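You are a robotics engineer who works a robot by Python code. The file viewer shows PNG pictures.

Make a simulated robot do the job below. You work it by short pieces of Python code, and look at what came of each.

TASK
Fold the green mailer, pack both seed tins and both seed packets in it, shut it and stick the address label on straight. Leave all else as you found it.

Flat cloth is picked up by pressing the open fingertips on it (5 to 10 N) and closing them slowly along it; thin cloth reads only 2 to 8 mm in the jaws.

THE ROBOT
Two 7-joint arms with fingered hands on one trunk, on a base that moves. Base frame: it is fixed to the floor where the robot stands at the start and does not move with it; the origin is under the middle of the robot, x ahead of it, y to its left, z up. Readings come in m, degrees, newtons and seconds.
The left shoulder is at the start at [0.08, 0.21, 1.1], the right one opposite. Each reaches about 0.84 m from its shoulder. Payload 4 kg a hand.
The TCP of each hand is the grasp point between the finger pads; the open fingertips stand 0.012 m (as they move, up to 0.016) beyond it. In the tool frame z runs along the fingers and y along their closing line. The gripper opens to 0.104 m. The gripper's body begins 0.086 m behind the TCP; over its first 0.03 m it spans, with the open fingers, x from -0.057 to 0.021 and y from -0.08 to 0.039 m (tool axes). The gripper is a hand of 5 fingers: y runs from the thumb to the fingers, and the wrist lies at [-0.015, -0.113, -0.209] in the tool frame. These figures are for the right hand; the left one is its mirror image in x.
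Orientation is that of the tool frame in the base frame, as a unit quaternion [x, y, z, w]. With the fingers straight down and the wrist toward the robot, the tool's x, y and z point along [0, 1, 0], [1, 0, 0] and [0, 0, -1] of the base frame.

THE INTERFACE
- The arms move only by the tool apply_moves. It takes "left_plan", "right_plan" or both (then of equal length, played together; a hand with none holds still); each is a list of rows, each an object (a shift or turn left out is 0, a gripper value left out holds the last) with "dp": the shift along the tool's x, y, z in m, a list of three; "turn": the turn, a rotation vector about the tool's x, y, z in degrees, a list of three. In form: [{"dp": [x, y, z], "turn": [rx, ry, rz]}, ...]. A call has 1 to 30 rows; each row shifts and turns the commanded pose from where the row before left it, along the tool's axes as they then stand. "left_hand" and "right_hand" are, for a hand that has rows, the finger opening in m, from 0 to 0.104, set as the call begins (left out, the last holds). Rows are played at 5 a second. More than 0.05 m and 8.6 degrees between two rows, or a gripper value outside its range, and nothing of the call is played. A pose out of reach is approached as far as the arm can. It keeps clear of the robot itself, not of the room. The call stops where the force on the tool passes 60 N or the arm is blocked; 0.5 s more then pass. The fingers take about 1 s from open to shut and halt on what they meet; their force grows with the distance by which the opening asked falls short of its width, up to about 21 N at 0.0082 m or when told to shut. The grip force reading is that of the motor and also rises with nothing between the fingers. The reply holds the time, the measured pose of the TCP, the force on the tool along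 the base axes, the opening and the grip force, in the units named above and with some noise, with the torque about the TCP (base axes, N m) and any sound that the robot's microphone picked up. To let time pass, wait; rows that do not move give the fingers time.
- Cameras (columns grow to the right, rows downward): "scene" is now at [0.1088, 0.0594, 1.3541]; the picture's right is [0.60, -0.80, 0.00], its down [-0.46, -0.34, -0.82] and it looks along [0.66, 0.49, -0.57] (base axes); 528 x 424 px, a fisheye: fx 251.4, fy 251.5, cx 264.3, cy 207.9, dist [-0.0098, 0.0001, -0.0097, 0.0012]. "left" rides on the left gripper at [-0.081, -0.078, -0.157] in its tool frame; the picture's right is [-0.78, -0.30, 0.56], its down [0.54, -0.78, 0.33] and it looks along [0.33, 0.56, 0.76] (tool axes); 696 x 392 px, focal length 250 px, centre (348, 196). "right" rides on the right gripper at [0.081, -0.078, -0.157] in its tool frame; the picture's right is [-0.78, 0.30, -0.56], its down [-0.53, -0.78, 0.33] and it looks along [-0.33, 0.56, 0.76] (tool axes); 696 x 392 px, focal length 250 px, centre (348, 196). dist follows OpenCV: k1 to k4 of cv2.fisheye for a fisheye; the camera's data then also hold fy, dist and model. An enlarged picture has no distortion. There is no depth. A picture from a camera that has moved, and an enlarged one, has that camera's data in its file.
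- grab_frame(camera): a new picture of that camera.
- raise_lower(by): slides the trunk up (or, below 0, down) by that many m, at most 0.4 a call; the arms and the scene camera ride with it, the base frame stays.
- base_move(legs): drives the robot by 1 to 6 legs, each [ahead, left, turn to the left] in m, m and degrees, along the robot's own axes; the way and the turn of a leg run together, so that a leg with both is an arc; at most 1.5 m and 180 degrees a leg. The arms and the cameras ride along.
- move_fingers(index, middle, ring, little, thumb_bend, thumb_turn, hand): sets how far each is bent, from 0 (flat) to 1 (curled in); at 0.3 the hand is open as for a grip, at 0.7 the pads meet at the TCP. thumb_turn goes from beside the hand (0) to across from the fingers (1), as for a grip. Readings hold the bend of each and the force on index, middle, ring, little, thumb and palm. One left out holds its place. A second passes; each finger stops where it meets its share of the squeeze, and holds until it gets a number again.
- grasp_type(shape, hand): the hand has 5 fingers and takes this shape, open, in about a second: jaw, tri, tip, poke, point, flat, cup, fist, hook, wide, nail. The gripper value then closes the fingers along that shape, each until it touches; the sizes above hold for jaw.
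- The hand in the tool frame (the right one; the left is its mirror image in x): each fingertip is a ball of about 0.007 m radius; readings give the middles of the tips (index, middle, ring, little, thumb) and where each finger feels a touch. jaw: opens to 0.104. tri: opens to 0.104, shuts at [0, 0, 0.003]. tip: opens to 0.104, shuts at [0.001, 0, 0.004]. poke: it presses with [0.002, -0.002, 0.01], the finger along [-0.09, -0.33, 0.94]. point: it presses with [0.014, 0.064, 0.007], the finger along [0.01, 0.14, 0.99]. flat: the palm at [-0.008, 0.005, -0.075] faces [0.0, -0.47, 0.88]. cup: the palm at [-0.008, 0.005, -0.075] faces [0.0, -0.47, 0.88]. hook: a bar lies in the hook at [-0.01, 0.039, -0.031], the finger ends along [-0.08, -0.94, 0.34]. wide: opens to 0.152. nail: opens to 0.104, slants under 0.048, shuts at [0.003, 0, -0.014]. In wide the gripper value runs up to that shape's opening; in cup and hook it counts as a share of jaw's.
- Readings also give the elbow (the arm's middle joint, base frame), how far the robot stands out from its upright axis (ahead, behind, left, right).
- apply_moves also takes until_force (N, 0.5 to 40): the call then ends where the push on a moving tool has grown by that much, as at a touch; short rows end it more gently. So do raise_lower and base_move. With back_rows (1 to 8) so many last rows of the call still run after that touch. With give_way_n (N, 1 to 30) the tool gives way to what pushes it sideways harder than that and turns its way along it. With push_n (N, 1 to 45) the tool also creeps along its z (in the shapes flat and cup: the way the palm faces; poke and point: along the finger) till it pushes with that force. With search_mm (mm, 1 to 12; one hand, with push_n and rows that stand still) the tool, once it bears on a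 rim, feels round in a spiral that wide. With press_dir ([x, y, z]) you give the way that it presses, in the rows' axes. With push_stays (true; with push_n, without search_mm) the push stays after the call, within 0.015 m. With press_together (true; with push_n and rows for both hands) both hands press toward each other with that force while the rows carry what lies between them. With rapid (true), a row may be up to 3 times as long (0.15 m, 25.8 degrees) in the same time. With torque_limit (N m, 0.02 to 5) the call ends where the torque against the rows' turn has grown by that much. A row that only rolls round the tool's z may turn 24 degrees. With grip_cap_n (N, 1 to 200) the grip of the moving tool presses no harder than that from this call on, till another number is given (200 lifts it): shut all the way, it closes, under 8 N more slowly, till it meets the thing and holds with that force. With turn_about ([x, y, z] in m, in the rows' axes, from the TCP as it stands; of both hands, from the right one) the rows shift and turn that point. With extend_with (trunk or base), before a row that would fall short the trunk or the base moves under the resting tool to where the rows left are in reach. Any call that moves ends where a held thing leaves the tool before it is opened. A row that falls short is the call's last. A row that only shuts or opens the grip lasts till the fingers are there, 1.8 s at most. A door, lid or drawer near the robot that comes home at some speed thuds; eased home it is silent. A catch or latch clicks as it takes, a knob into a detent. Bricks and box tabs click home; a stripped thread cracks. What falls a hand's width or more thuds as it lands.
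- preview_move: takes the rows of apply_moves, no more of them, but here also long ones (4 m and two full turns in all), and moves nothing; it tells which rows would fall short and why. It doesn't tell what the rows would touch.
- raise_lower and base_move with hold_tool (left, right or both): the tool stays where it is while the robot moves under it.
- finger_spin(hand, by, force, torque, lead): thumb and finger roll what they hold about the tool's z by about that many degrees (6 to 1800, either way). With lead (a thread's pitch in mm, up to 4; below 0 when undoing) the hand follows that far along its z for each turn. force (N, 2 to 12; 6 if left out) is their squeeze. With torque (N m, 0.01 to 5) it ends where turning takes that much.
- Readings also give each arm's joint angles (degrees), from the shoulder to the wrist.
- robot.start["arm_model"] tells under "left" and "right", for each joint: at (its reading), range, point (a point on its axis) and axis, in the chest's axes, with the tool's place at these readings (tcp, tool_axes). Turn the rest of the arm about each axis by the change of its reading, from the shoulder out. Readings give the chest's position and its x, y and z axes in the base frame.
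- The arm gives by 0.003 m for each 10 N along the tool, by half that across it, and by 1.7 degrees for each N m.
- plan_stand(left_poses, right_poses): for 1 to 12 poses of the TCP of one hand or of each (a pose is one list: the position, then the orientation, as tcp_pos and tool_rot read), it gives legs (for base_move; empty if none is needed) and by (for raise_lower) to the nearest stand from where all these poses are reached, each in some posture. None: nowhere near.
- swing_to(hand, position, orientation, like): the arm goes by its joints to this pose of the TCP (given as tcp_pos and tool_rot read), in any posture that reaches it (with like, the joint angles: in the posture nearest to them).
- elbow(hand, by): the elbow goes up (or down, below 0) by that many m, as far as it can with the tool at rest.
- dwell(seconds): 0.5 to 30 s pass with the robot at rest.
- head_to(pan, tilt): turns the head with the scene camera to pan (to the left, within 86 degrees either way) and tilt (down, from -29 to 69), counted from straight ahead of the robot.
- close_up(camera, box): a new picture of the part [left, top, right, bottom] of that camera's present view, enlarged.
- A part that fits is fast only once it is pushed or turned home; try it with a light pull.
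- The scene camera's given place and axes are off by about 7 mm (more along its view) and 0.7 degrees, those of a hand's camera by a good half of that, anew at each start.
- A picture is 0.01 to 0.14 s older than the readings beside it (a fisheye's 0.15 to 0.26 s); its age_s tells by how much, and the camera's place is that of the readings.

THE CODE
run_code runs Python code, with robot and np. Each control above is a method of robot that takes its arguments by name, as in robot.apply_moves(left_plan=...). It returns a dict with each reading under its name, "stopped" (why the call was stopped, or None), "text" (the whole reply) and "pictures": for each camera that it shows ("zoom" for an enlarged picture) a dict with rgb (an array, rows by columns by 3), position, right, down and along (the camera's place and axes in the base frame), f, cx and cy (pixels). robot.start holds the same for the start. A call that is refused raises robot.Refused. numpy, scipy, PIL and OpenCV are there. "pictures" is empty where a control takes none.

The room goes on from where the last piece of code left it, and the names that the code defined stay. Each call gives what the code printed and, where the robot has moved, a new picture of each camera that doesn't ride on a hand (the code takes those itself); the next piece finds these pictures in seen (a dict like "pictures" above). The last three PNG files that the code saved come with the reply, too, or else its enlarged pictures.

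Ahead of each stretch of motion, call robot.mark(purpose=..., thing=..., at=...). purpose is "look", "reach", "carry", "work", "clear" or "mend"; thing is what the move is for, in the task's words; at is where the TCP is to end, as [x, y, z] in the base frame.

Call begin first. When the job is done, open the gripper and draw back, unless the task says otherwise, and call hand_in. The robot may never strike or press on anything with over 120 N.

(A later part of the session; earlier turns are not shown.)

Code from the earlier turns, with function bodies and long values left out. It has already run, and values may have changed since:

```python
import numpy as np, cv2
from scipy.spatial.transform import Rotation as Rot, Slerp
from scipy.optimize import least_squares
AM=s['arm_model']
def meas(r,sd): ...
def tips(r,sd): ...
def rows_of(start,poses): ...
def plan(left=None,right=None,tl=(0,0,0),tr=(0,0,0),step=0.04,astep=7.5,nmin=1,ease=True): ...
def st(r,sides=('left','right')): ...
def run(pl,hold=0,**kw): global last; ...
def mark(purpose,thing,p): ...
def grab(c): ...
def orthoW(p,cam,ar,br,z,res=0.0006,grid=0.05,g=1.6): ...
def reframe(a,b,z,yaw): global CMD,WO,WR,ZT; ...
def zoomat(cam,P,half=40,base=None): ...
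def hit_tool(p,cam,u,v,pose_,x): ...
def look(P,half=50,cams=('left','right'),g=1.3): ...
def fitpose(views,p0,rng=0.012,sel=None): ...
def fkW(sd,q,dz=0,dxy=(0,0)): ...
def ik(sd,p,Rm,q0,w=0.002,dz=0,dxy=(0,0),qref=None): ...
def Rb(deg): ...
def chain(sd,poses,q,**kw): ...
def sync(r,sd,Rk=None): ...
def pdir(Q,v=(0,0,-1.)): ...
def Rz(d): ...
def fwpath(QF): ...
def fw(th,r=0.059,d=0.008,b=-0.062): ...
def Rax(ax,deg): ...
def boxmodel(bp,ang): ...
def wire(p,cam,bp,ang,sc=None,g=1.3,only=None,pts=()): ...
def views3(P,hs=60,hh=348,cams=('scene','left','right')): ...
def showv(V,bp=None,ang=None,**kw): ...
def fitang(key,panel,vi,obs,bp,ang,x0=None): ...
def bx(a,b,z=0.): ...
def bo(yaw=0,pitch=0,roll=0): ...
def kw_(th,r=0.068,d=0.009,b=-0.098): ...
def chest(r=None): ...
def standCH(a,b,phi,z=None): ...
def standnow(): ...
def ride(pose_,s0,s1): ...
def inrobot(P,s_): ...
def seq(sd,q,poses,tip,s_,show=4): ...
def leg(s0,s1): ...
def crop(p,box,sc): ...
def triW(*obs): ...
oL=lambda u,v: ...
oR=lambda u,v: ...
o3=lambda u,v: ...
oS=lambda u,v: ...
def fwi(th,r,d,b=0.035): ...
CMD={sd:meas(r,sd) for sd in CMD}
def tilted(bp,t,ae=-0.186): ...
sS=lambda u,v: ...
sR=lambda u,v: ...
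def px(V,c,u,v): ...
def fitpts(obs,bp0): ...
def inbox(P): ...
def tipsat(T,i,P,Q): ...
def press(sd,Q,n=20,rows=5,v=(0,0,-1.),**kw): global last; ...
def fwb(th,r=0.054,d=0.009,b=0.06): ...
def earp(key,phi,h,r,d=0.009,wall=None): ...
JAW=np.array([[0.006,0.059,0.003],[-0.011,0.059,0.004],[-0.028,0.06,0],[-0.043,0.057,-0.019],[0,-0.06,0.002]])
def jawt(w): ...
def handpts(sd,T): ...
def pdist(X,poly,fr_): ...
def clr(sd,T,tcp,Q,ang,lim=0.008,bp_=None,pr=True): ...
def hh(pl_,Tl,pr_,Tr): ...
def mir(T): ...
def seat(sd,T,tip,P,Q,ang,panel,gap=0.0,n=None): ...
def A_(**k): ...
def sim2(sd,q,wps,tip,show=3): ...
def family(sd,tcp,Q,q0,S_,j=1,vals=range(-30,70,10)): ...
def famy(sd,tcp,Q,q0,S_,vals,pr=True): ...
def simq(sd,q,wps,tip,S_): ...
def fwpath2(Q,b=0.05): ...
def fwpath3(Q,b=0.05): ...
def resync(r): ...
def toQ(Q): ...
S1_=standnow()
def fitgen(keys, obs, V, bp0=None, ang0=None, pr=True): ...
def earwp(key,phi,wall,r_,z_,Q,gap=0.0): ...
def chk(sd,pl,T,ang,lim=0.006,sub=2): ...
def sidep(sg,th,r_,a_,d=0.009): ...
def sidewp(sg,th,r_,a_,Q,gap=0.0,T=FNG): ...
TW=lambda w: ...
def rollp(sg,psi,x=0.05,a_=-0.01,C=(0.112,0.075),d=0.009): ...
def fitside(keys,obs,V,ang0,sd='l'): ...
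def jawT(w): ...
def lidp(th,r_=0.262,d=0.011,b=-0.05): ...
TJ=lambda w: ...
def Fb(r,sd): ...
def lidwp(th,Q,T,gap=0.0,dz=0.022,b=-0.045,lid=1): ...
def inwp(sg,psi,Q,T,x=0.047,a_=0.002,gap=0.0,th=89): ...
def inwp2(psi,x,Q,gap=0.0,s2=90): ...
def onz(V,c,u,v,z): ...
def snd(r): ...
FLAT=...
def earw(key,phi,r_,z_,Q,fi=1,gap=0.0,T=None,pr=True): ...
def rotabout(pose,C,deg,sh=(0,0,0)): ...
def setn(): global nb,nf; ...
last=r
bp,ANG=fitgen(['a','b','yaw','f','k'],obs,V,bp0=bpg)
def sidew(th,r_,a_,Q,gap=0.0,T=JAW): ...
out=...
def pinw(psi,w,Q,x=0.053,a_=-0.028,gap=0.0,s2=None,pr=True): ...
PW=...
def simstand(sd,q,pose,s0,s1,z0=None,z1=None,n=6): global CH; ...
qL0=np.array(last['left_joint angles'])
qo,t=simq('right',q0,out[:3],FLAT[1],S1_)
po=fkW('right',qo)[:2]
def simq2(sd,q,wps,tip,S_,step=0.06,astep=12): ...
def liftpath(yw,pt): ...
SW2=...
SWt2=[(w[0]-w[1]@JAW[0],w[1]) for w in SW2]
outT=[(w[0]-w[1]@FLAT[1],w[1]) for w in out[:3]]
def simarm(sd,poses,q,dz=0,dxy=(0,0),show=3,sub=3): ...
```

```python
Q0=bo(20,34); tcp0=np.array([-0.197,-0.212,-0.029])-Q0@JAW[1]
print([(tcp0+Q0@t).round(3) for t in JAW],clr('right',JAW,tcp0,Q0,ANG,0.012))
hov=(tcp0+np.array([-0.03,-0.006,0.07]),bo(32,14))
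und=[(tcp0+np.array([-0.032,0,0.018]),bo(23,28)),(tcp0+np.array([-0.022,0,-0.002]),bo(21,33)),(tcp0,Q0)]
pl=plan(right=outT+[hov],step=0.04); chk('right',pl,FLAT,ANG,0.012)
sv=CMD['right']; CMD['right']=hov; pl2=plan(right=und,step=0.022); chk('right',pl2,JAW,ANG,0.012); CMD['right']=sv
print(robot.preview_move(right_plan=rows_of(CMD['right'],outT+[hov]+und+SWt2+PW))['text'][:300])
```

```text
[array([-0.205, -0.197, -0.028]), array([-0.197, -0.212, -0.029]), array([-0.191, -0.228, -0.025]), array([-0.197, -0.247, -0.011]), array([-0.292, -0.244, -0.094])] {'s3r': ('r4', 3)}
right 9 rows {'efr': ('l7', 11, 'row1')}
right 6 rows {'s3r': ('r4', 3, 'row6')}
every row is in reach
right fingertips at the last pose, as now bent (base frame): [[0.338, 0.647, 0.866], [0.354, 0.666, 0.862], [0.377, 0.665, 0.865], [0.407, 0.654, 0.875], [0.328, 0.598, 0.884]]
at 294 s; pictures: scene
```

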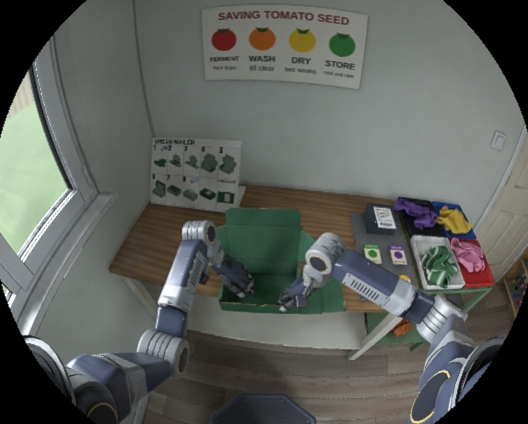

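```python
Q0=bo(17,34); tcp0=np.array([-0.1955,-0.22,-0.026])-Q0@JAW[2]
hov=(tcp0+np.array([-0.03,-0.012,0.07]),bo(30,14))
und=[(tcp0+np.array([-0.032,0,0.018]),bo(21,28)),(tcp0+np.array([-0.022,0,-0.002]),bo(18,33)),(tcp0,Q0)]
mark('reach','green mailer right side wall',tcp0)
pl=plan(right=outT+[hov],step=0.034); 
Lp=(CMD['left'][0]+np.array([-0.002,0,-0.002]),CMD['left'][1]); pl['left']=[Lp]*len(pl['right'])
r=run(pl)
r=robot.grasp_type(shape='jaw',hand='right'); last=r; st(r)
print([t.round(3) for t in tips(r,'right')])
V={'scene':zoomat('scene',bx(0.0,-0.08,0.04),70),'right':grab('right'),'left':grab('left')}; showv(V,bp,ANG)
```

```text
t 296.1 stopped: None
  right p [-0.2825 -0.2234  0.011 ] err [-0.5  0.9  0.6] 0.3deg F [-0.7 -0.6 -0.8] w 0.0001 ff [0.0, 0.0, 0.0, 0.0, 0.0, 0.0] q [106.7, 57.4, -140.8, 103.3, 33.4, -8.6, 5.5] elb [-0.62 -0.49  0.32]
  left p [-0.1787  0.1656  0.0258] err [-2.   1.4  2.5] 1.1deg F [-0.1  0.8  4.2] w 0.0 ff [0.0, 3.6, 0.1, 0.1, 0.1, 0.0] q [-3.7, 35.1, -5.3, 60.0, 17.0, -92.3, -78.5] elb [-0.46  0.19  0.22]
  + left_touch [None, [0.0109, 0.1106, -0.0209], None, None, None]
  + left joints allow a turn about the tool's z of [50.0, -180.0]
  + right joints allow a turn about the tool's z of [0.0, -270.0]
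t 297.1 stopped: None
  left p [-0.1769  0.1633  0.0267] err [-0.2 -1.   3.4] 1.0deg F [-0.5  1.1  7.3] w 0.0 ff [0.0, 6.7, 0.1, 0.1, 0.0, 0.1] q [-3.9, 35.0, -5.4, 60.3, 16.8, -92.2, -78.2] elb [-0.47  0.19  0.22]
  right p [-0.2826 -0.2238  0.0113] err [-0.5  0.6  0.9] 0.3deg F [ 0.7 -0.2  0. ] w 0.0991 ff [0.0, 0.1, 0.1, 0.0, 0.0, 0.0] q [106.7, 57.4, -140.7, 103.4, 33.4, -8.7, 5.4] elb [-0.62 -0.49  0.32]
  + left_touch [None, [0.0112, 0.1106, -0.0204], None, None, None]
[array([-0.237, -0.186,  0.024]), array([-0.228, -0.199,  0.021]), array([-0.216, -0.211,  0.029]), array([-0.212, -0.23 ,  0.049]), array([-0.329, -0.243, -0.005])]
at 297 s; pictures: scene, z0.png, z1.png, z2.png
```

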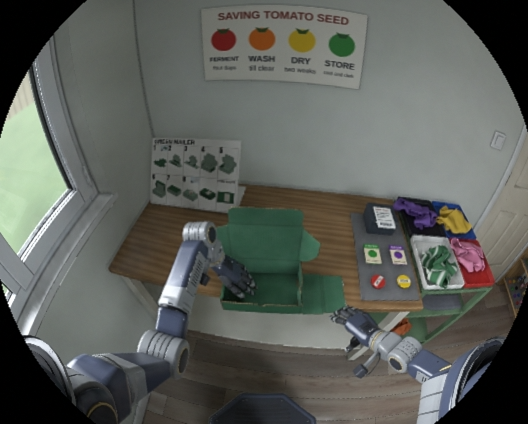

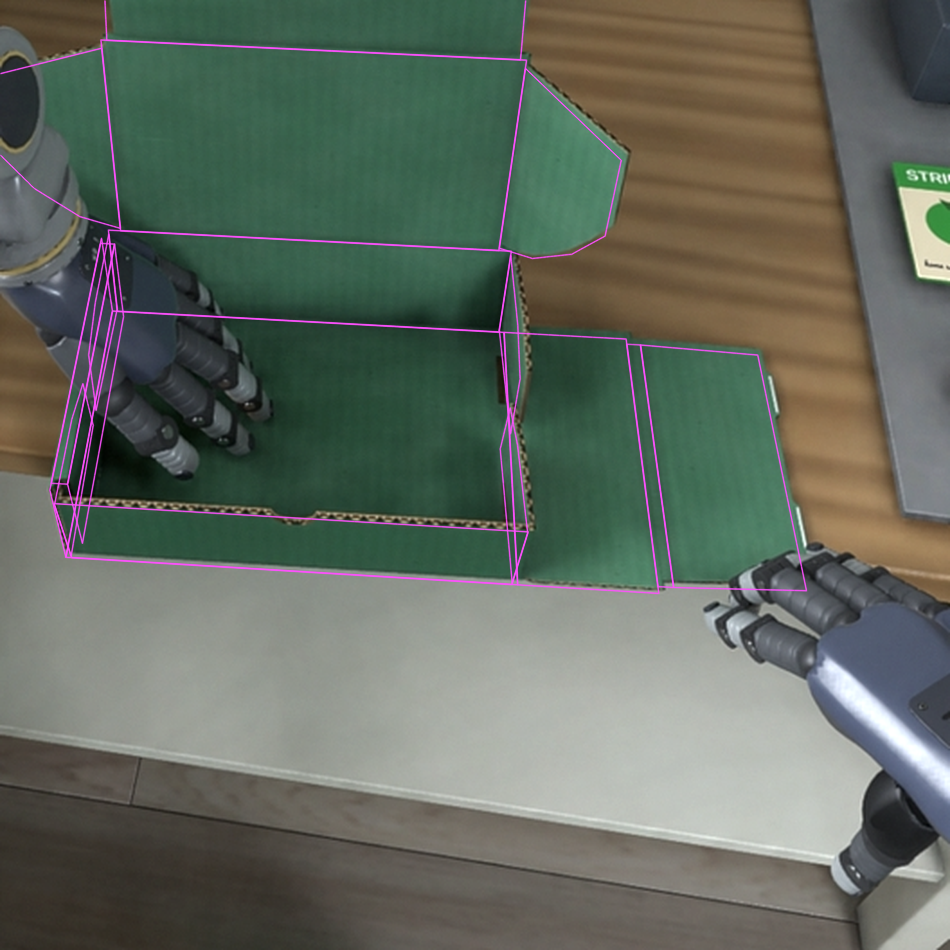

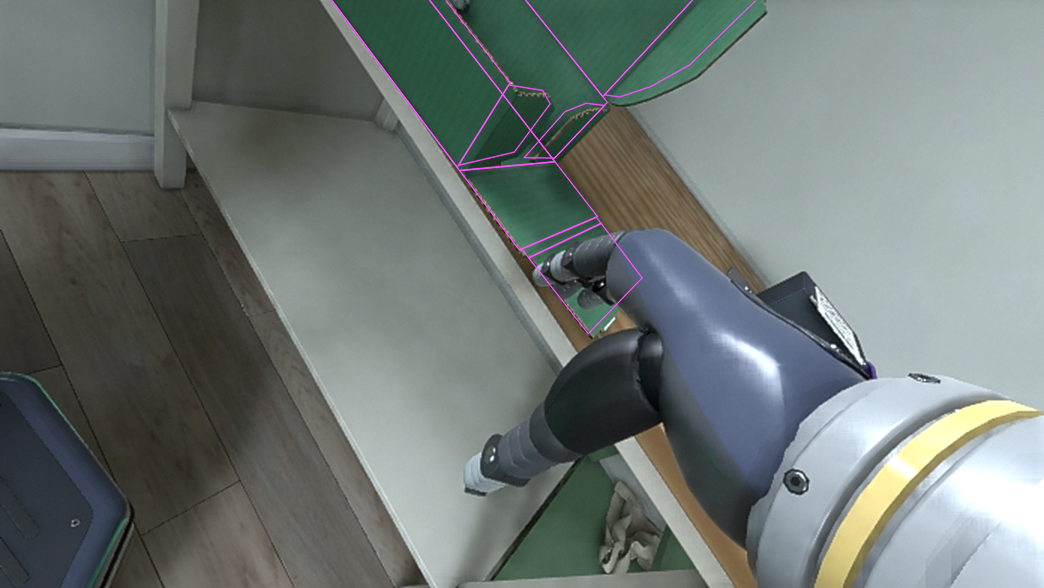

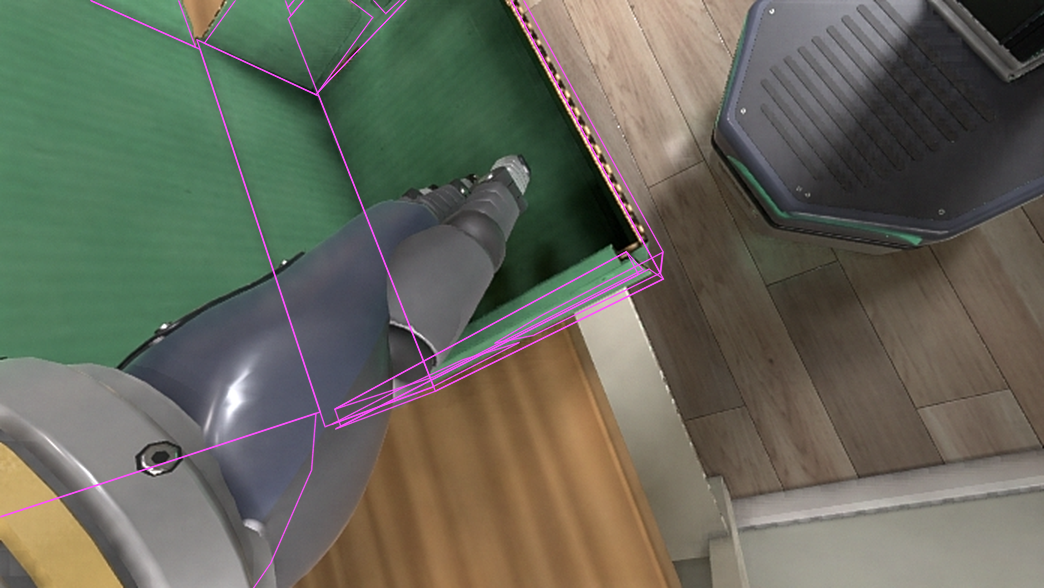

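```python
obs=[('Rf','right',596,337),('Rk','scene',762,350),(('base',3),'scene',70,556),(('front',1,2),'scene',200,510),(('front',1),'scene',532,526),(('base',0,3),'scene',400,574),(('front',1),'right',512,87),
     (('front',2),'left',645,238),(('lid',1),'scene',530,55),(('lid',2),'scene',105,36),('kr','scene',500,380),(('efr',2),'right',546,100),(('ekr',2),'right',560,122),(('ekr',2),'scene',529,375),(('efr',2),'scene',519,415),(('wr',4),'scene',630,153)]
bp,ANG=fitgen(['a','b','yaw','f','k','efr','ekr','wr'],obs,V); setn()
print(bx(-0.0695,-0.232),bx(-0.0685,-0.262))
Q0=bo(19,32); tcp0=np.array([-0.1955,-0.22,-0.026])-Q0@JAW[2]
und=[(tcp0+np.array([-0.030,0,0.022]),bo(24,24)),(tcp0+np.array([-0.02,0,-0.001]),bo(20,30)),(tcp0,Q0)]
pl2=plan(right=und,step=0.02,astep=5); chk('right',pl2,JAW,ANG,0.012); print([(tcp0+Q0@t).round(3) for t in JAW])
up=[(tcp0+np.array([0.0,0,0.024]),bo(20,33)),(tcp0+np.array([0.008,0.002,0.048]),bo(25,35))]
SW2=[sidew(*x) for x in ((30,0.112,-0.05,bo(36,35)),(45,0.118,-0.040,bo(50,31)),(65,0.122,-0.032,bo(66,23)),(80,0.124,-0.028,bo(76,19)),(90,0.125,-0.028,bo(80,18)))]
SWt2=[(w[0]-w[1]@JAW[0],w[1]) for w in SW2]
print(robot.preview_move(right_plan=rows_of(CMD['right'],pl2['right']+up+SWt2+PW))['text'][:600])
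```

```text
{'a': -155.4, 'b': 33.3, 'yaw': 4.9, 'f': 85.4, 'k': 85.6, 'efr': 98.5, 'ekr': 87.9, 'wr': 38.7} res [2.7, 0.4, 0.9, 0.2, 1.0, 0.0, 1.9, 2.8, 1.0, 1.0, 1.3, 1.4, 8.0, 0.9, 5.5, 0.3]
[-0.20481121 -0.2038342   0.        ] [-0.20124965 -0.23363882  0.        ]
right 6 rows {'s3r': ('l6', 2, 'row6')}
[array([-0.209, -0.189, -0.029]), array([-0.201, -0.204, -0.03 ]), array([-0.196, -0.22 , -0.026]), array([-0.201, -0.239, -0.011]), array([-0.299, -0.235, -0.091])]
30 [-0.05  -0.225  0.038] [-0.186 -0.195  0.038] {'s3r': ('i4', 0)}
45 [-0.04  -0.21   0.074] [-0.177 -0.18   0.074] {'s3r': ('i4', 0)}
65 [-0.032 -0.176  0.108] [-0.172 -0.145  0.108] {'s3r': ('i7', 0)}
80 [-0.028 -0.146  0.122] [-0.171 -0.115  0.122] {'s3r': ('i7', 0)}
90 [-0.028 -0.125  0.126] [-0.173 -0.094  0.126] {'s3r': ('i7', 0)}
right hand would fall short: row 2, 3, 4, 5, 6, 7, 8, 9, 10, 11, 12, 13, 14, 15, 16, 17, 18, 19 (row 2: joint 1 at its end (1 is at the shoulder); short by 0.017 m and 4.0 degrees; another posture of the arm reaches the last pose; with extend_with the robot looks for a place from which the rows are in reach)
right fingertips at the last pose, as now bent (base frame): [[0.356, 0.618, 0.835], [0.371, 0.626, 0.834], [0.387, 0.632, 0.838], [0.404, 0.635, 0.857], [0.407, 0.512, 0.824]]
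at 297 s; pictures: scene
```

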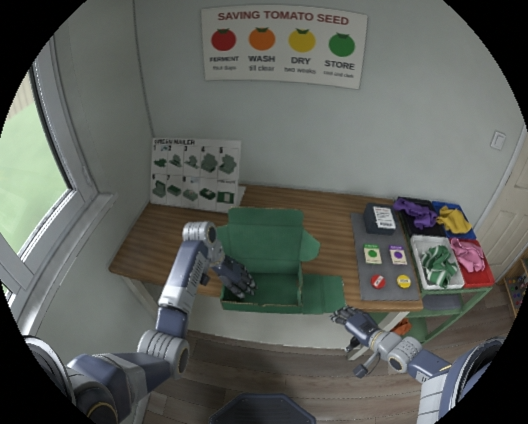

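```python
qR0=np.array(last['right_joint angles']); qL0=np.array(last['left_joint angles']); pR=meas(last,'right')
PW=[pinw(*x,pr=False) for x in ((30,0.075,bo(83,18)),(60,0.075,bo(85,20)),(90,0.065,bo(86,22)),(115,0.058,bo(86,16)),(135,0.048,bo(86,10)),(155,0.03,bo(86,6)))]
for S in ((-0.72,-0.05,-4),(-0.74,-0.05,-4),(-0.73,-0.08,-6),(-0.71,-0.08,-10),(-0.75,-0.08,0),(-0.74,-0.11,-2),(-0.76,-0.06,4),(-0.70,-0.04,-10)):
    qL=simstand('left',qL0,meas(last,'left'),S1_,S,n=3); eL=inrobot(fkW('left',qL)[2][3],S)
    qs=simstand('right',qR0,pR,S1_,S,n=4)
    q,t=simq2('right',qs,und,np.zeros(3),S,step=0.03,astep=6); q1,t1=simq2('right',q,up+SWt2,np.zeros(3),S,step=0.04,astep=8); q2,t2=simq2('right',q1,PW,np.zeros(3),S)
    f=lambda t:'ey%.2f e%.3f q4 %.0f mg%.0f q2 %.0f'%t
    print(S,'L',qL.round(0),eL[1],'R',qs.round(0)); print('   ',q.round(0),f(t),'|',q1.round(0),f(t1),'|',q2.round(0),f(t2))
CH=None
```

```text
(-0.72, -0.05, -4) L [  9.  37.  -1.  57.  15. -92. -83.] 0.23 R [  74.   51. -123.   92.   40.  -16.    6.]
    [  83.   29. -125.   69.   29.   14.    0.] ey0.37 e0.000 q4 69 mg16 q2 29 | [  18.   87. -144.   50.   20.   55.   62.] ey0.32 e0.000 q4 50 mg3 q2 36 | [  -1.   77. -145.   33.   10.   51.   73.] ey0.22 e0.000 q4 33 mg2 q2 77
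(-0.74, -0.05, -4) L [  9.  41.  -1.  50.  15. -90. -83.] 0.24 R [  68.   53. -121.   89.   43.  -15.    7.]
    [  76.   30. -120.   66.   31.   14.    1.] ey0.37 e0.000 q4 66 mg22 q2 30 | [  15.   85. -144.   42.   20.   59.   64.] ey0.30 e0.000 q4 42 mg3 q2 36 | [  -4.   73. -145.   21.   10.   58.   74.] ey0.20 e0.000 q4 21 mg2 q2 73
(-0.73, -0.08, -6) L [ 14.  38.  -0.  55.  14. -92. -88.] 0.25 R [  68.   44. -117.   90.   37.  -21.    5.]
    [  76.   23. -118.   67.   24.   11.    0.] ey0.34 e0.000 q4 67 mg22 q2 23 | [  11.   85. -143.   44.   20.   55.   66.] ey0.28 e0.000 q4 44 mg4 q2 30 | [ -10.   73. -145.   19.   11.   56.   77.] ey0.17 e0.000 q4 19 mg2 q2 73
(-0.71, -0.08, -10) L [ 19.  32.   2.  65.  13. -96. -89.] 0.25 R [  65.   42. -117.   91.   36.  -23.    4.]
    [  75.   23. -119.   68.   24.   11.   -1.] ey0.34 e0.000 q4 68 mg20 q2 23 | [   7.   86. -143.   46.   20.   54.   65.] ey0.26 e0.000 q4 46 mg4 q2 29 | [ -14.   74. -145.   22.   11.   55.   77.] ey0.15 e0.000 q4 22 mg2 q2 74
(-0.75, -0.08, 0) L [  8.  48.  -2.  39.  16. -86. -87.] 0.24 R [  74.   46. -118.   91.   37.  -20.    6.]
    [  83.   24. -119.   67.   24.   12.    1.] ey0.35 e0.000 q4 67 mg18 q2 24 | [  18.   86. -142.   45.   19.   55.   65.] ey0.32 e0.000 q4 45 mg5 q2 31 | [  -3.   74. -145.   22.   11.   55.   76.] ey0.21 e0.000 q4 22 mg2 q2 74
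(-0.74, -0.11, -2) L [ 13.  45.  -1.  44.  15. -89. -90.] 0.25 R [  73.   38. -115.   91.   32.  -26.    4.]
    [  85.   18. -119.   68.   17.    9.    1.] ey0.31 e0.000 q4 68 mg15 q2 18 | [  13.   85. -141.   46.   19.   52.   67.] ey0.29 e0.000 q4 46 mg6 q2 24 | [  -9.   73. -145.   19.   12.   54.   79.] ey0.18 e0.000 q4 19 mg2 q2 73
(-0.76, -0.06, 4) L [  1.  54.  -4.  28.  17. -81. -85.] 0.21 R [  79.   53. -122.   91.   41.  -15.    8.]
    [  88.   29. -122.   67.   29.   14.    2.] ey0.37 e0.000 q4 67 mg14 q2 29 | [  25.   86. -144.   46.   20.   57.   63.] ey0.35 e0.000 q4 46 mg3 q2 36 | [   6.   75. -145.   27.   10.   54.   73.] ey0.25 e0.000 q4 27 mg2 q2 75
(-0.7, -0.04, -10) L [ 14.  29.   1.  69.  13. -96. -83.] 0.24 R [  67.   52. -123.   92.   42.  -15.    6.]
    [  76.   30. -125.   68.   31.   15.   -0.] ey0.37 e0.000 q4 68 mg17 q2 30 | [  12.   87. -145.   48.   21.   56.   62.] ey0.29 e0.000 q4 48 mg2 q2 37 | [  -7.   77. -145.   31.   10.   52.   73.] ey0.19 e0.000 q4 31 mg2 q2 77
at 297 s; pictures: none, as the robot has not moved
```

```python
for S in ((-0.72,-0.05,-4),(-0.72,-0.04,-7)):
  qs=simstand('right',qR0,pR,S1_,S,n=4)
  for yw,pt in ((26,30),(32,30),(38,30)):
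    Q0=bo(yw,pt); tcp0=np.array([-0.198,-0.218,-0.028])-Q0@JAW[2]
    und=[(tcp0+np.array([-0.034,0,0.022]),bo(yw+3,pt-8)),(tcp0+np.array([-0.026,0,-0.001]),bo(yw+1,pt-2)),(tcp0,Q0)]
    up=[(tcp0+np.array([0.0,0,0.024]),bo(yw+3,pt+1)),(tcp0+np.array([0.008,0.002,0.048]),bo(yw+8,pt+2))]
    S2=[(SW2[0][0]-bo(yw+14,32)@JAW[0],bo(yw+14,32)),(SW2[1][0]-bo(yw+26,29)@JAW[0],bo(yw+26,29))]+SWt2[2:]
    q,t=simq2('right',qs,und,np.zeros(3),S,step=0.03,astep=6); q1,t1=simq2('right',q,up+S2,np.zeros(3),S,step=0.04,astep=8); q2,t2=simq2('right',q1,PW,np.zeros(3),S)
    print(S,yw,q.round(0),f(t),'|',q1.round(0),f(t1),'|',q2.round(0),f(t2))
CH=None
```

```text
(-0.72, -0.05, -4) 26 [  72.   39. -128.   68.   36.   18.    4.] ey0.41 e0.000 q4 68 mg14 q2 39 | [  18.   88. -145.   50.   22.   55.   61.] ey0.32 e0.000 q4 50 mg2 q2 48 | [  -1.   77. -145.   33.   10.   51.   73.] ey0.22 e0.000 q4 33 mg2 q2 77
(-0.72, -0.05, -4) 32 [  63.   47. -133.   64.   43.   25.    8.] ey0.42 e0.000 q4 64 mg11 q2 47 | [  18.   88. -145.   50.   22.   55.   61.] ey0.32 e0.000 q4 50 mg2 q2 55 | [  -1.   77. -145.   33.   10.   51.   73.] ey0.22 e0.000 q4 33 mg2 q2 77
(-0.72, -0.05, -4) 38 [  55.   53. -139.   60.   46.   33.   13.] ey0.42 e0.000 q4 60 mg6 q2 53 | [  18.   88. -145.   50.   22.   55.   61.] ey0.32 e0.000 q4 50 mg2 q2 60 | [  -1.   77. -145.   33.   10.   51.   73.] ey0.22 e0.000 q4 33 mg2 q2 77
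(-0.72, -0.04, -7) 26 [  65.   41. -127.   66.   39.   19.    5.] ey0.41 e0.000 q4 66 mg16 q2 41 | [  14.   86. -145.   45.   21.   58.   63.] ey0.30 e0.000 q4 45 mg2 q2 50 | [  -5.   75. -145.   27.   10.   55.   73.] ey0.20 e0.000 q4 27 mg2 q2 75
(-0.72, -0.04, -7) 32 [  56.   49. -133.   62.   45.   27.   10.] ey0.42 e0.000 q4 62 mg11 q2 49 | [  14.   86. -145.   45.   21.   58.   63.] ey0.30 e0.000 q4 45 mg2 q2 56 | [  -5.   75. -145.   27.   10.   55.   73.] ey0.20 e0.000 q4 27 mg2 q2 75
(-0.72, -0.04, -7) 38 [  49.   54. -139.   57.   48.   35.   15.] ey0.41 e0.000 q4 57 mg5 q2 54 | [  14.   86. -145.   45.   21.   58.   63.] ey0.30 e0.000 q4 45 mg2 q2 61 | [  -5.   75. -145.   27.   10.   55.   73.] ey0.20 e0.000 q4 27 mg2 q2 75
at 297 s; pictures: none, as the robot has not moved
```

```python
for S in ((-0.72,-0.05,-4),(-0.72,-0.07,-4),(-0.71,-0.06,0)):
  qs=simstand('right',qR0,pR,S1_,S,n=4)
  for yw,pt in ((26,20),(30,16),(36,16)):
    Q0=bo(yw,pt); tcp0=np.array([-0.197,-0.218,-0.036])-Q0@JAW[2]
    und=[(tcp0+np.array([-0.03,0,0.025]),bo(yw+2,pt-3)),(tcp0+np.array([-0.02,0,0.002]),bo(yw+1,pt-1)),(tcp0,Q0)]
    up=[(tcp0+np.array([0.0,0,0.024]),bo(yw+3,pt)),(tcp0+np.array([0.008,0.002,0.048]),bo(yw+9,pt))]
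    S2=[(SW2[0][0]-bo(yw+18,pt+1)@JAW[0],bo(yw+18,pt+1)),(SW2[1][0]-bo(yw+28,pt+3)@JAW[0],bo(yw+28,pt+3))]+SWt2[2:]
    q,t=simq2('right',qs,und,np.zeros(3),S,step=0.03,astep=6); q1,t1=simq2('right',q,up+S2,np.zeros(3),S,step=0.04,astep=8); q2,t2=simq2('right',q1,PW,np.zeros(3),S)
    print(S,yw,pt,q.round(0),f(t),'|',q1.round(0),f(t1),'|',q2.round(0),f(t2))
CH=None
```

```text
(-0.72, -0.05, -4) 26 20 [  71.   41. -124.   74.   37.    1.    4.] ey0.41 e0.000 q4 74 mg19 q2 41 | [  18.   88. -145.   50.   22.   55.   61.] ey0.32 e0.000 q4 50 mg2 q2 52 | [  -1.   77. -145.   33.   10.   51.   73.] ey0.22 e0.000 q4 33 mg2 q2 77
(-0.72, -0.05, -4) 30 16 [  64.   49. -126.   75.   44.   -0.    6.] ey0.43 e0.000 q4 75 mg18 q2 49 | [  18.   88. -145.   50.   22.   55.   61.] ey0.32 e0.000 q4 50 mg2 q2 60 | [  -1.   77. -145.   33.   10.   51.   73.] ey0.22 e0.000 q4 33 mg2 q2 77
(-0.72, -0.05, -4) 36 16 [  54.   59. -135.   71.   52.   11.   10.] ey0.43 e0.000 q4 71 mg11 q2 59 | [  18.   88. -145.   50.   22.   55.   61.] ey0.32 e0.000 q4 50 mg2 q2 68 | [  -1.   77. -145.   33.   10.   51.   73.] ey0.22 e0.000 q4 33 mg2 q2 77
(-0.72, -0.07, -4) 26 20 [  72.   37. -122.   75.   34.   -2.    3.] ey0.40 e0.000 q4 75 mg20 q2 37 | [  16.   88. -145.   50.   23.   53.   62.] ey0.30 e0.000 q4 50 mg2 q2 48 | [  -4.   77. -145.   31.   11.   51.   74.] ey0.21 e0.000 q4 31 mg2 q2 77
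(-0.72, -0.07, -4) 30 16 [  64.   45. -123.   76.   42.   -4.    4.] ey0.42 e0.000 q4 76 mg21 q2 45 | [  16.   88. -145.   50.   23.   53.   62.] ey0.30 e0.000 q4 50 mg2 q2 56 | [  -4.   77. -145.   31.   11.   51.   74.] ey0.21 e0.000 q4 31 mg2 q2 77
(-0.72, -0.07, -4) 36 16 [  55.   56. -131.   72.   52.    7.    6.] ey0.43 e0.000 q4 72 mg15 q2 55 | [  16.   88. -145.   50.   23.   53.   62.] ey0.30 e0.000 q4 50 mg2 q2 66 | [  -4.   77. -145.   31.   11.   51.   74.] ey0.21 e0.000 q4 31 mg2 q2 77
(-0.71, -0.06, 0) 26 20 [  83.   39. -128.   78.   32.   -0.    4.] ey0.41 e0.000 q4 78 mg14 q2 39 | [  24.   90. -145.   58.   23.   51.   59.] ey0.35 e0.000 q4 58 mg2 q2 49 | [   6.   80. -145.   43.   11.   45.   71.] ey0.25 e0.000 q4 43 mg2 q2 80
(-0.71, -0.06, 0) 30 16 [  75.   46. -128.   79.   39.   -2.    5.] ey0.43 e0.000 q4 79 mg16 q2 46 | [  24.   90. -145.   58.   23.   51.   59.] ey0.35 e0.000 q4 58 mg2 q2 57 | [   6.   80. -145.   43.   11.   45.   71.] ey0.25 e0.000 q4 43 mg2 q2 80
(-0.71, -0.06, 0) 36 16 [  65.   56. -134.   76.   47.    7.    8.] ey0.45 e0.000 q4 76 mg11 q2 56 | [  24.   90. -145.   58.   23.   51.   59.] ey0.35 e0.000 q4 58 mg2 q2 66 | [   6.   80. -145.   43.   11.   45.   71.] ey0.25 e0.000 q4 43 mg2 q2 80
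at 297 s; pictures: none, as the robot has not moved
```

```python
def simelbow(sd,q,by,n=6):
    q=np.array(q,float); P0,T0,pts=fkW(sd,q); z0=pts[3][2]; rg=np.array(AM[sd]['range'])
    for f_ in np.linspace(0,1,n+1)[1:]:
        def res(x):
            P,T,pts=fkW(sd,x); return np.r_[(P-P0)*100,Rot.from_matrix(T.T@T0).as_rotvec()*20,(pts[3][2]-z0-by*f_)*10]
        q=least_squares(res,np.clip(q,rg[:,0]+.01,rg[:,1]-.01),bounds=(rg[:,0],rg[:,1]),max_nfev=40).x
    return q
for S in ((-0.72,-0.05,-4),(-0.73,-0.05,-6)):
  qs0=simstand('right',qR0,pR,S1_,S,n=4)
  for by in (-0.04,-0.07,-0.09):
    qs=simelbow('right',qs0,by)
    for yw,pt in ((24,26),(32,22)):
        Q0=bo(yw,pt); tcp0=np.array([-0.197,-0.218,-0.032])-Q0@JAW[2]
        und=[(tcp0+np.array([-0.03,0,0.025]),bo(yw+2,pt-5)),(tcp0+np.array([-0.02,0,0.002]),bo(yw+1,pt-1)),(tcp0,Q0)]
        up=[(tcp0+np.array([0.0,0,0.024]),bo(yw+3,pt)),(tcp0+np.array([0.008,0.002,0.048]),bo(yw+9,pt))]
        S2=[(SW2[0][0]-bo(yw+18,pt+1)@JAW[0],bo(yw+18,pt+1)),(SW2[1][0]-bo(yw+28,pt+1)@JAW[0],bo(yw+28,pt+1))]+SWt2[2:]
        q,t=simq2('right',qs,und,np.zeros(3),S,step=0.03,astep=6); q1,t1=simq2('right',q,up+S2,np.zeros(3),S,step=0.04,astep=8); q2,t2=simq2('right',q1,PW,np.zeros(3),S)
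        print(S,by,qs.round(0),yw,pt,q.round(0),f(t),'|',q1.round(0),f(t1),'|',q2.round(0),f(t2))
CH=None
```

```text
(-0.72, -0.05, -4) -0.04 [  82.   41. -118.   92.   51.  -24.  -17.] 24 26 [  70.   41. -129.   71.   60.   13.  -16.] ey0.41 e0.000 q4 71 mg15 q2 40 | [  18.   88. -145.   50.   22.   55.   61.] ey0.32 e0.000 q4 50 mg2 q2 51 | [  -1.   77. -145.   33.   10.   51.   73.] ey0.22 e0.000 q4 33 mg2 q2 77
(-0.72, -0.05, -4) -0.04 [  82.   41. -118.   92.   51.  -24.  -17.] 32 22 [  51.   60. -143.   70.   81.   24.  -11.] ey0.43 e0.000 q4 70 mg4 q2 49 | [  18.   88. -145.   50.   22.   55.   61.] ey0.32 e0.000 q4 50 mg2 q2 68 | [  -1.   77. -145.   33.   10.   51.   73.] ey0.22 e0.000 q4 33 mg2 q2 77
(-0.72, -0.05, -4) -0.07 [  89.   32. -114.   92.   53.  -32.  -30.] 24 26 [  64.   46. -133.   71.   78.   19.  -25.] ey0.38 e0.000 q4 71 mg11 q2 32 | [  18.   88. -145.   50.   22.   55.   61.] ey0.32 e0.000 q4 50 mg2 q2 55 | [  -1.   77. -145.   33.   10.   51.   73.] ey0.22 e0.000 q4 33 mg2 q2 77
(-0.72, -0.05, -4) -0.07 [  89.   32. -114.   92.   53.  -32.  -30.] 32 22 [  83.   28. -109.   71.  100.  -24.  -84.] ey0.36 e0.000 q4 71 mg20 q2 28 | [ 29.  61. -81.  50. 119. -65. -88.] ey0.36 e0.000 q4 50 mg28 q2 34 | [  7.  61. -84.  33. 116. -59. -88.] ey0.26 e0.000 q4 33 mg41 q2 59
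(-0.72, -0.05, -4) -0.09 [  96.   25. -112.   92.   52.  -39.  -39.] 24 26 [  97.   20. -116.   71.  102.  -19.  -92.] ey0.32 e0.000 q4 71 mg6 q2 20 | [ 29.  61. -81.  50. 118. -65. -87.] ey0.36 e0.000 q4 50 mg18 q2 27 | [  7.  61. -84.  33. 115. -59. -88.] ey0.26 e0.000 q4 33 mg42 q2 59
(-0.72, -0.05, -4) -0.09 [  96.   25. -112.   92.   52.  -39.  -39.] 32 22 [  87.   21. -103.   71.   89.  -30.  -83.] ey0.32 e0.000 q4 71 mg12 q2 21 | [ 29.  59. -75.  50. 113. -67. -86.] ey0.35 e0.000 q4 50 mg25 q2 27 | [  7.  60. -78.  33. 110. -61. -87.] ey0.26 e0.000 q4 33 mg47 q2 57
(-0.73, -0.05, -6) -0.04 [  74.   42. -114.   89.   52.  -24.  -16.] 24 26 [  63.   42. -126.   69.   61.   13.  -14.] ey0.40 e0.000 q4 69 mg19 q2 40 | [  13.   86. -145.   43.   21.   59.   64.] ey0.29 e0.000 q4 43 mg2 q2 52 | [  -6.   74. -145.   23.   10.   57.   74.] ey0.19 e0.000 q4 23 mg2 q2 74
(-0.73, -0.05, -6) -0.04 [  74.   42. -114.   89.   52.  -24.  -16.] 32 22 [  43.   61. -144.   68.   83.   26.   -8.] ey0.41 e0.000 q4 68 mg3 q2 50 | [  13.   86. -145.   43.   21.   59.   64.] ey0.29 e0.000 q4 43 mg2 q2 69 | [  -6.   74. -145.   23.   10.   57.   74.] ey0.19 e0.000 q4 23 mg2 q2 74
(-0.73, -0.05, -6) -0.07 [  80.   33. -109.   89.   54.  -31.  -28.] 24 26 [  54.   49. -134.   69.   85.   22.  -24.] ey0.38 e0.000 q4 69 mg11 q2 32 | [  13.   86. -145.   43.   21.   59.   64.] ey0.29 e0.000 q4 43 mg2 q2 58 | [  -6.   74. -145.   23.   10.   57.   74.] ey0.19 e0.000 q4 23 mg2 q2 74
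(-0.73, -0.05, -6) -0.07 [  80.   33. -109.   89.   54.  -31.  -28.] 32 22 [  73.   28. -103.   68.  101.  -23.  -83.] ey0.36 e0.000 q4 68 mg29 q2 28 | [ 23.  63. -80.  43. 121. -67. -90.] ey0.33 e0.000 q4 43 mg36 q2 35 | [ -1.  63. -82.  23. 119. -62. -93.] ey0.23 e0.000 q4 23 mg39 q2 61
(-0.73, -0.05, -6) -0.09 [  85.   26. -106.   89.   53.  -37.  -36.] 24 26 [  84.   20. -107.   69.  102.  -18.  -91.] ey0.32 e0.000 q4 69 mg16 q2 20 | [ 23.  63. -80.  43. 121. -67. -90.] ey0.33 e0.000 q4 43 mg28 q2 28 | [ -1.  63. -82.  23. 119. -62. -93.] ey0.23 e0.000 q4 23 mg39 q2 61
(-0.73, -0.05, -6) -0.09 [  85.   26. -106.   89.   53.  -37.  -36.] 32 22 [ 76.  23. -97.  68.  92. -29. -82.] ey0.33 e0.000 q4 68 mg22 q2 23 | [ 23.  61. -74.  43. 116. -68. -89.] ey0.33 e0.000 q4 43 mg34 q2 29 | [ -1.  62. -77.  23. 114. -63. -92.] ey0.23 e0.000 q4 23 mg44 q2 60
at 297 s; pictures: none, as the robot has not moved
```

```python
S2_=(-0.72,-0.05,-4.5)
Q0=bo(29,24); tcp0=np.array([-0.197,-0.218,-0.032])-Q0@JAW[2]
mark('reach','green mailer right side wall',tcp0)
r=robot.base_move(legs=[leg(standnow(),S2_)],hold_tool='both'); last=r; st(r); print(standnow())
if not r['stopped']:
    r=robot.elbow(hand='right',by=-0.085); last=r; st(r)
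S1_=standnow()
V={'scene':zoomat('scene',bx(0.0,-0.08,0.04),70),'right':grab('right'),'left':grab('left')}; showv(V,bp,ANG)
```

```text
t 300.2 stopped: None
  left p [-0.1773  0.1611  0.0285] err [-0.5 -3.2  5.2] 1.4deg F [ 0.5 -3.1  6.4] w 0.0 ff [0.1, 6.7, 0.0, 0.0, 0.1, 0.0] q [9.9, 36.3, -1.1, 58.4, 15.1, -92.8, -83.3] elb [-0.47  0.17  0.22]
  right p [-0.2833 -0.2249  0.0089] err [-1.2 -0.5 -1.5] 0.3deg F [ 0.6 -0.4  0. ] w 0.0991 ff [0.1, 0.0, 0.0, 0.0, 0.0, 0.0] q [71.6, 52.4, -123.9, 91.8, 37.6, -14.3, 10.5] elb [-0.62 -0.51  0.3 ]
  + left_touch [None, [0.0093, 0.1077, -0.0155], None, None, None]
(np.float64(-0.7260477366388735), np.float64(-0.04624575449133572), np.float64(-4.818259190445499))
t 301.6 stopped: None
  left p [-0.1769  0.1633  0.0297] err [-0.2 -1.   6.4] 2.3deg F [-0.7  0.6  5.4] w 0.0 ff [0.0, 4.6, 0.1, 0.1, 0.0, 0.1] q [10.1, 36.2, -0.8, 58.6, 15.7, -92.8, -83.8] elb [-0.47  0.17  0.22]
  right p [-0.2829 -0.2224  0.0105] err [-0.8  1.9  0.1] 0.3deg F [0.7 0.6 0.4] w 0.0991 ff [0.0, 0.0, 0.0, 0.0, 0.0, 0.0] q [89.7, 29.9, -112.7, 91.6, 53.9, -33.6, -33.9] elb [-0.69 -0.42  0.22]
  + left_touch [None, [0.0094, 0.1056, -0.0123], None, None, None]
at 302 s; pictures: scene, z0.png, z1.png, z2.png
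```

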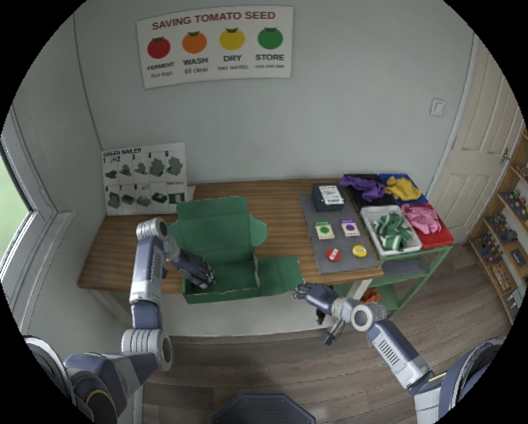

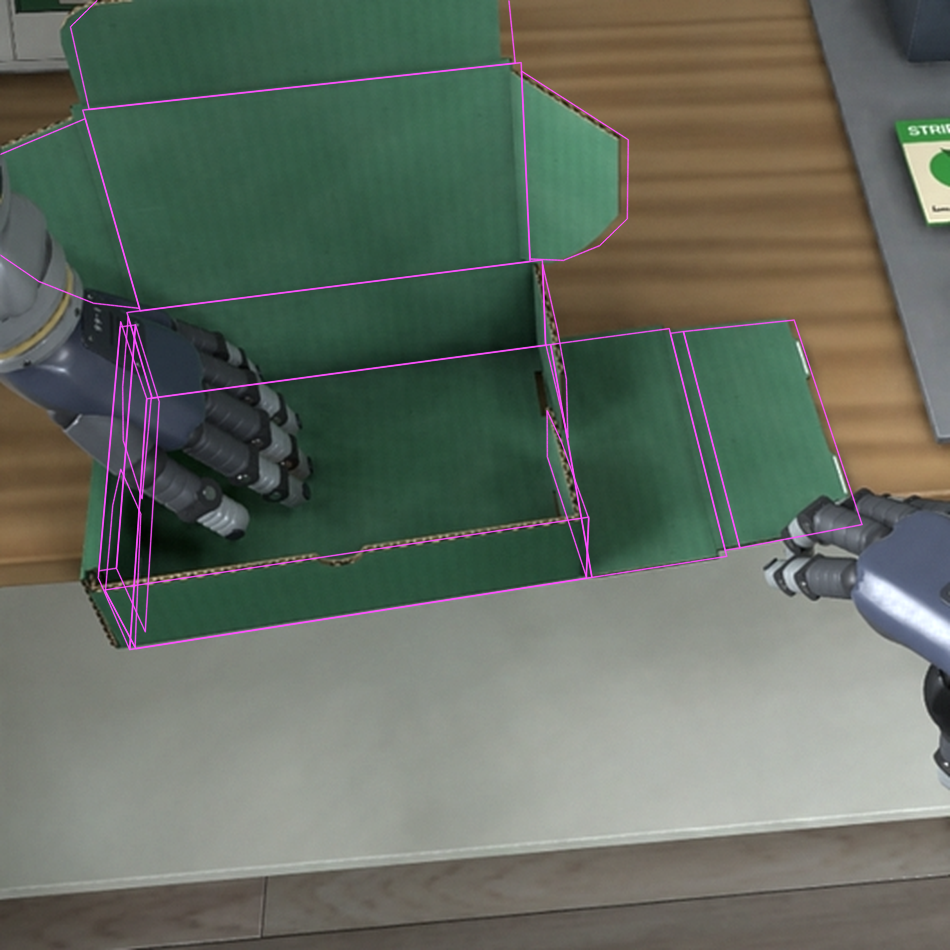

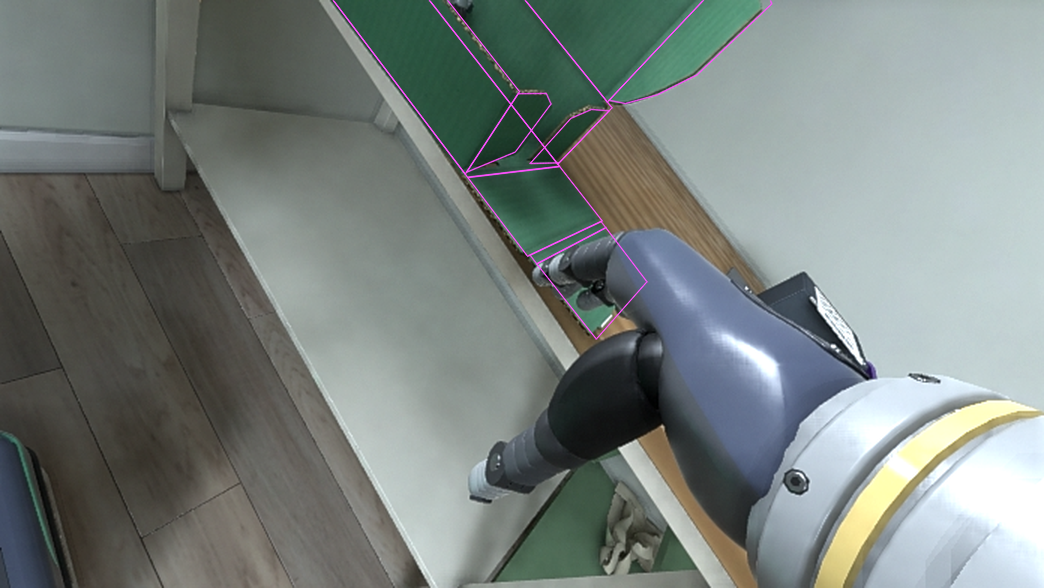

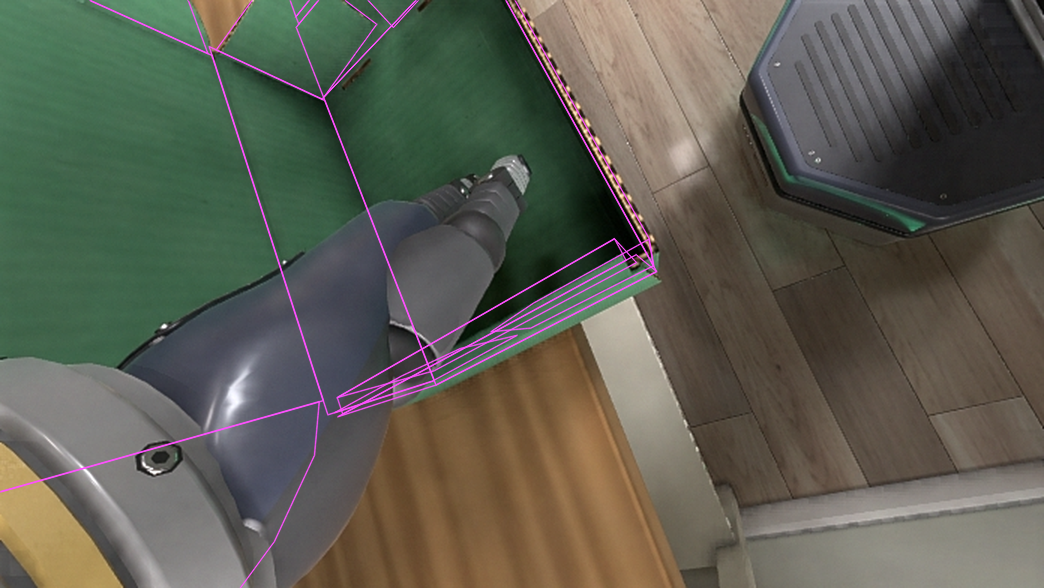

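```python
obs=[('Rk','scene',789,320),(('base',3),'scene',120,648),(('front',1,2),'scene',200,571),(('front',1),'scene',579,515),(('base',0,3),'scene',400,607),(('front',1),'right',517,92),(('front',2),'left',654,250),(('base',3),'left',659,281),
     (('lid',1),'scene',513,64),(('lid',2),'scene',76,107),('kr','scene',541,393),('kr','left',356,75),('Rf','right',594,339)]
bp,ANG=fitgen(['a','b','yaw','f','k'],obs,V); setn(); ANG.update(efr=92)
bp_now=bp.copy(); bp[0]-=0.011
Q0=bo(28,25); tcp0=np.array([-0.197,-0.214,-0.040])-Q0@JAW[2]
und=[(tcp0+np.array([-0.036,0,0.036]),bo(30,19)),(tcp0+np.array([-0.022,0,0.006]),bo(29,23)),(tcp0,Q0)]
resync(last); pl2=plan(right=und,step=0.02,astep=5); chk('right',pl2,JAW,ANG,0.012); print([(tcp0+Q0@t).round(3) for t in JAW],bx(-0.0695,-0.232))
up=[(tcp0+np.array([-0.001,0,0.028]),bo(31,25)),(tcp0+np.array([0.003,0.003,0.056]),bo(38,25))]
for w,th in zip(up,(12,24)): print(th,clr('right',JAW,*w,A_(sr=th),0.02))
SW2=[sidew(*x) for x in ((35,0.112,-0.046,bo(47,26)),(50,0.118,-0.040,bo(58,25)),(65,0.122,-0.032,bo(68,22)),(80,0.124,-0.028,bo(76,19)),(90,0.125,-0.028,bo(80,18)))]
SWt2=[(w[0]-w[1]@JAW[0],w[1]) for w in SW2]
PW=[pinw(*x,pr=False) for x in ((30,0.075,bo(83,18)),(60,0.075,bo(85,20)),(90,0.065,bo(86,22)),(115,0.058,bo(86,16)),(135,0.048,bo(86,10)),(155,0.03,bo(86,6)))]
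q=np.array(last['right_joint angles'])
for seg in (und,up+SWt2,PW): q,t=simq2('right',q,seg,np.zeros(3),S1_,step=0.03,astep=6); print(q.round(0),f(t))
print(robot.preview_move(right_plan=rows_of(CMD['right'],pl2['right']+up+SWt2+PW))['text'][:300])
```

```text
{'a': -154.8, 'b': 36.6, 'yaw': 4.8, 'f': 85.4, 'k': 85.7} res [0.3, 0.7, 0.6, 0.7, 0.5, 2.7, 1.1, 1.5, 0.8, 0.5, 1.4, 0.8, 3.4]
right 6 rows {'s3r': ('r3', 3, 'row6')}
[array([-0.215, -0.185, -0.043]), array([-0.206, -0.199, -0.044]), array([-0.197, -0.214, -0.04 ]), array([-0.198, -0.232, -0.024]), array([-0.303, -0.249, -0.093])] [-0.21555697 -0.20037806  0.        ]
12 {'s3r': ('r3', 4)}
24 {'s2r': ('i6', 16), 's3r': ('r3', 3)}
35 [-0.046 -0.223  0.044] [-0.193 -0.19   0.044] {'s3r': ('i3', 0)}
50 [-0.04  -0.203  0.083] [-0.189 -0.169  0.083] {'s3r': ('i4', 0)}
65 [-0.032 -0.176  0.108] [-0.183 -0.141  0.108] {'s3r': ('i7', 0)}
80 [-0.028 -0.146  0.122] [-0.181 -0.112  0.122] {'s3r': ('i7', 0)}
90 [-0.028 -0.125  0.126] [-0.183 -0.09   0.126] {'s3r': ('i7', 0)}
[  87.   20. -108.   67.  103.  -23.  -94.] ey0.32 e0.000 q4 67 mg15 q2 20
[ 30.  61. -82.  52. 119. -64. -86.] ey0.35 e0.000 q4 52 mg22 q2 26
[  7.  61. -85.  35. 115. -58. -87.] ey0.27 e0.000 q4 35 mg41 q2 58
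every row is in reach
right fingertips at the last pose, as now bent (base frame): [[0.35, 0.612, 0.836], [0.365, 0.62, 0.835], [0.38, 0.626, 0.839], [0.396, 0.628, 0.858], [0.403, 0.506, 0.826]]
at 302 s; pictures: scene
```

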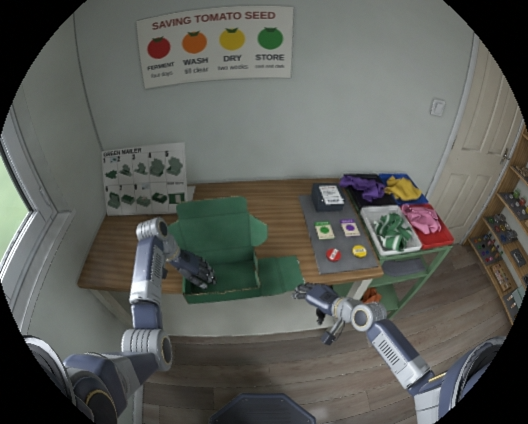

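```python
mark('reach','green mailer right side wall',tcp0)
pl=plan(right=und,step=0.02,astep=5,left=[(CMD['left'][0]+np.array([-0.001,0,-0.003]),CMD['left'][1]),(CMD['left'][0]+np.array([-0.014,0,-0.0035]),CMD['left'][1])])
r=run(pl)
print([t.round(3) for t in tips(r,'right')],tips(r,'left')[1].round(3))
V={'scene':zoomat('scene',bx(-0.02,-0.11,0.04),70),'right':grab('right'),'left':grab('left')}; showv(V,bp,ANG)
```

```text
t 303.3 stopped: None
  left p [-0.1886  0.1611  0.0263] err [ 2.4 -2.1  0.1] 0.5deg F [ 1.8 -0.   3.7] w 0.0 ff [0.0, 3.7, 0.0, 0.0, 0.0, 0.1] q [10.2, 33.3, -0.8, 62.6, 15.6, -93.6, -83.2] elb [-0.48  0.17  0.21]
  right p [-0.2562 -0.2206 -0.0659] err [ 1.6 -0.6 -0.5] 0.2deg F [0.  0.3 0.4] w 0.0991 ff [0.1, 0.0, 0.1, 0.1, 0.0, 0.0] q [88.4, 19.4, -107.2, 67.7, 101.4, -24.3, -93.4] elb [-0.68 -0.37  0.19]
  + left_touch [None, [0.0108, 0.1104, -0.0173], None, None, None]
  + left joints allow a turn about the tool's z of [60.0, -200.0]
  + right joints allow a turn about the tool's z of [130.0, -260.0]
[array([-0.214, -0.186, -0.043]), array([-0.204, -0.199, -0.044]), array([-0.195, -0.214, -0.041]), array([-0.196, -0.233, -0.025]), array([-0.302, -0.25 , -0.092])] [-0.158  0.057  0.006]
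at 303 s; pictures: scene, z0.png, z1.png, z2.png
```

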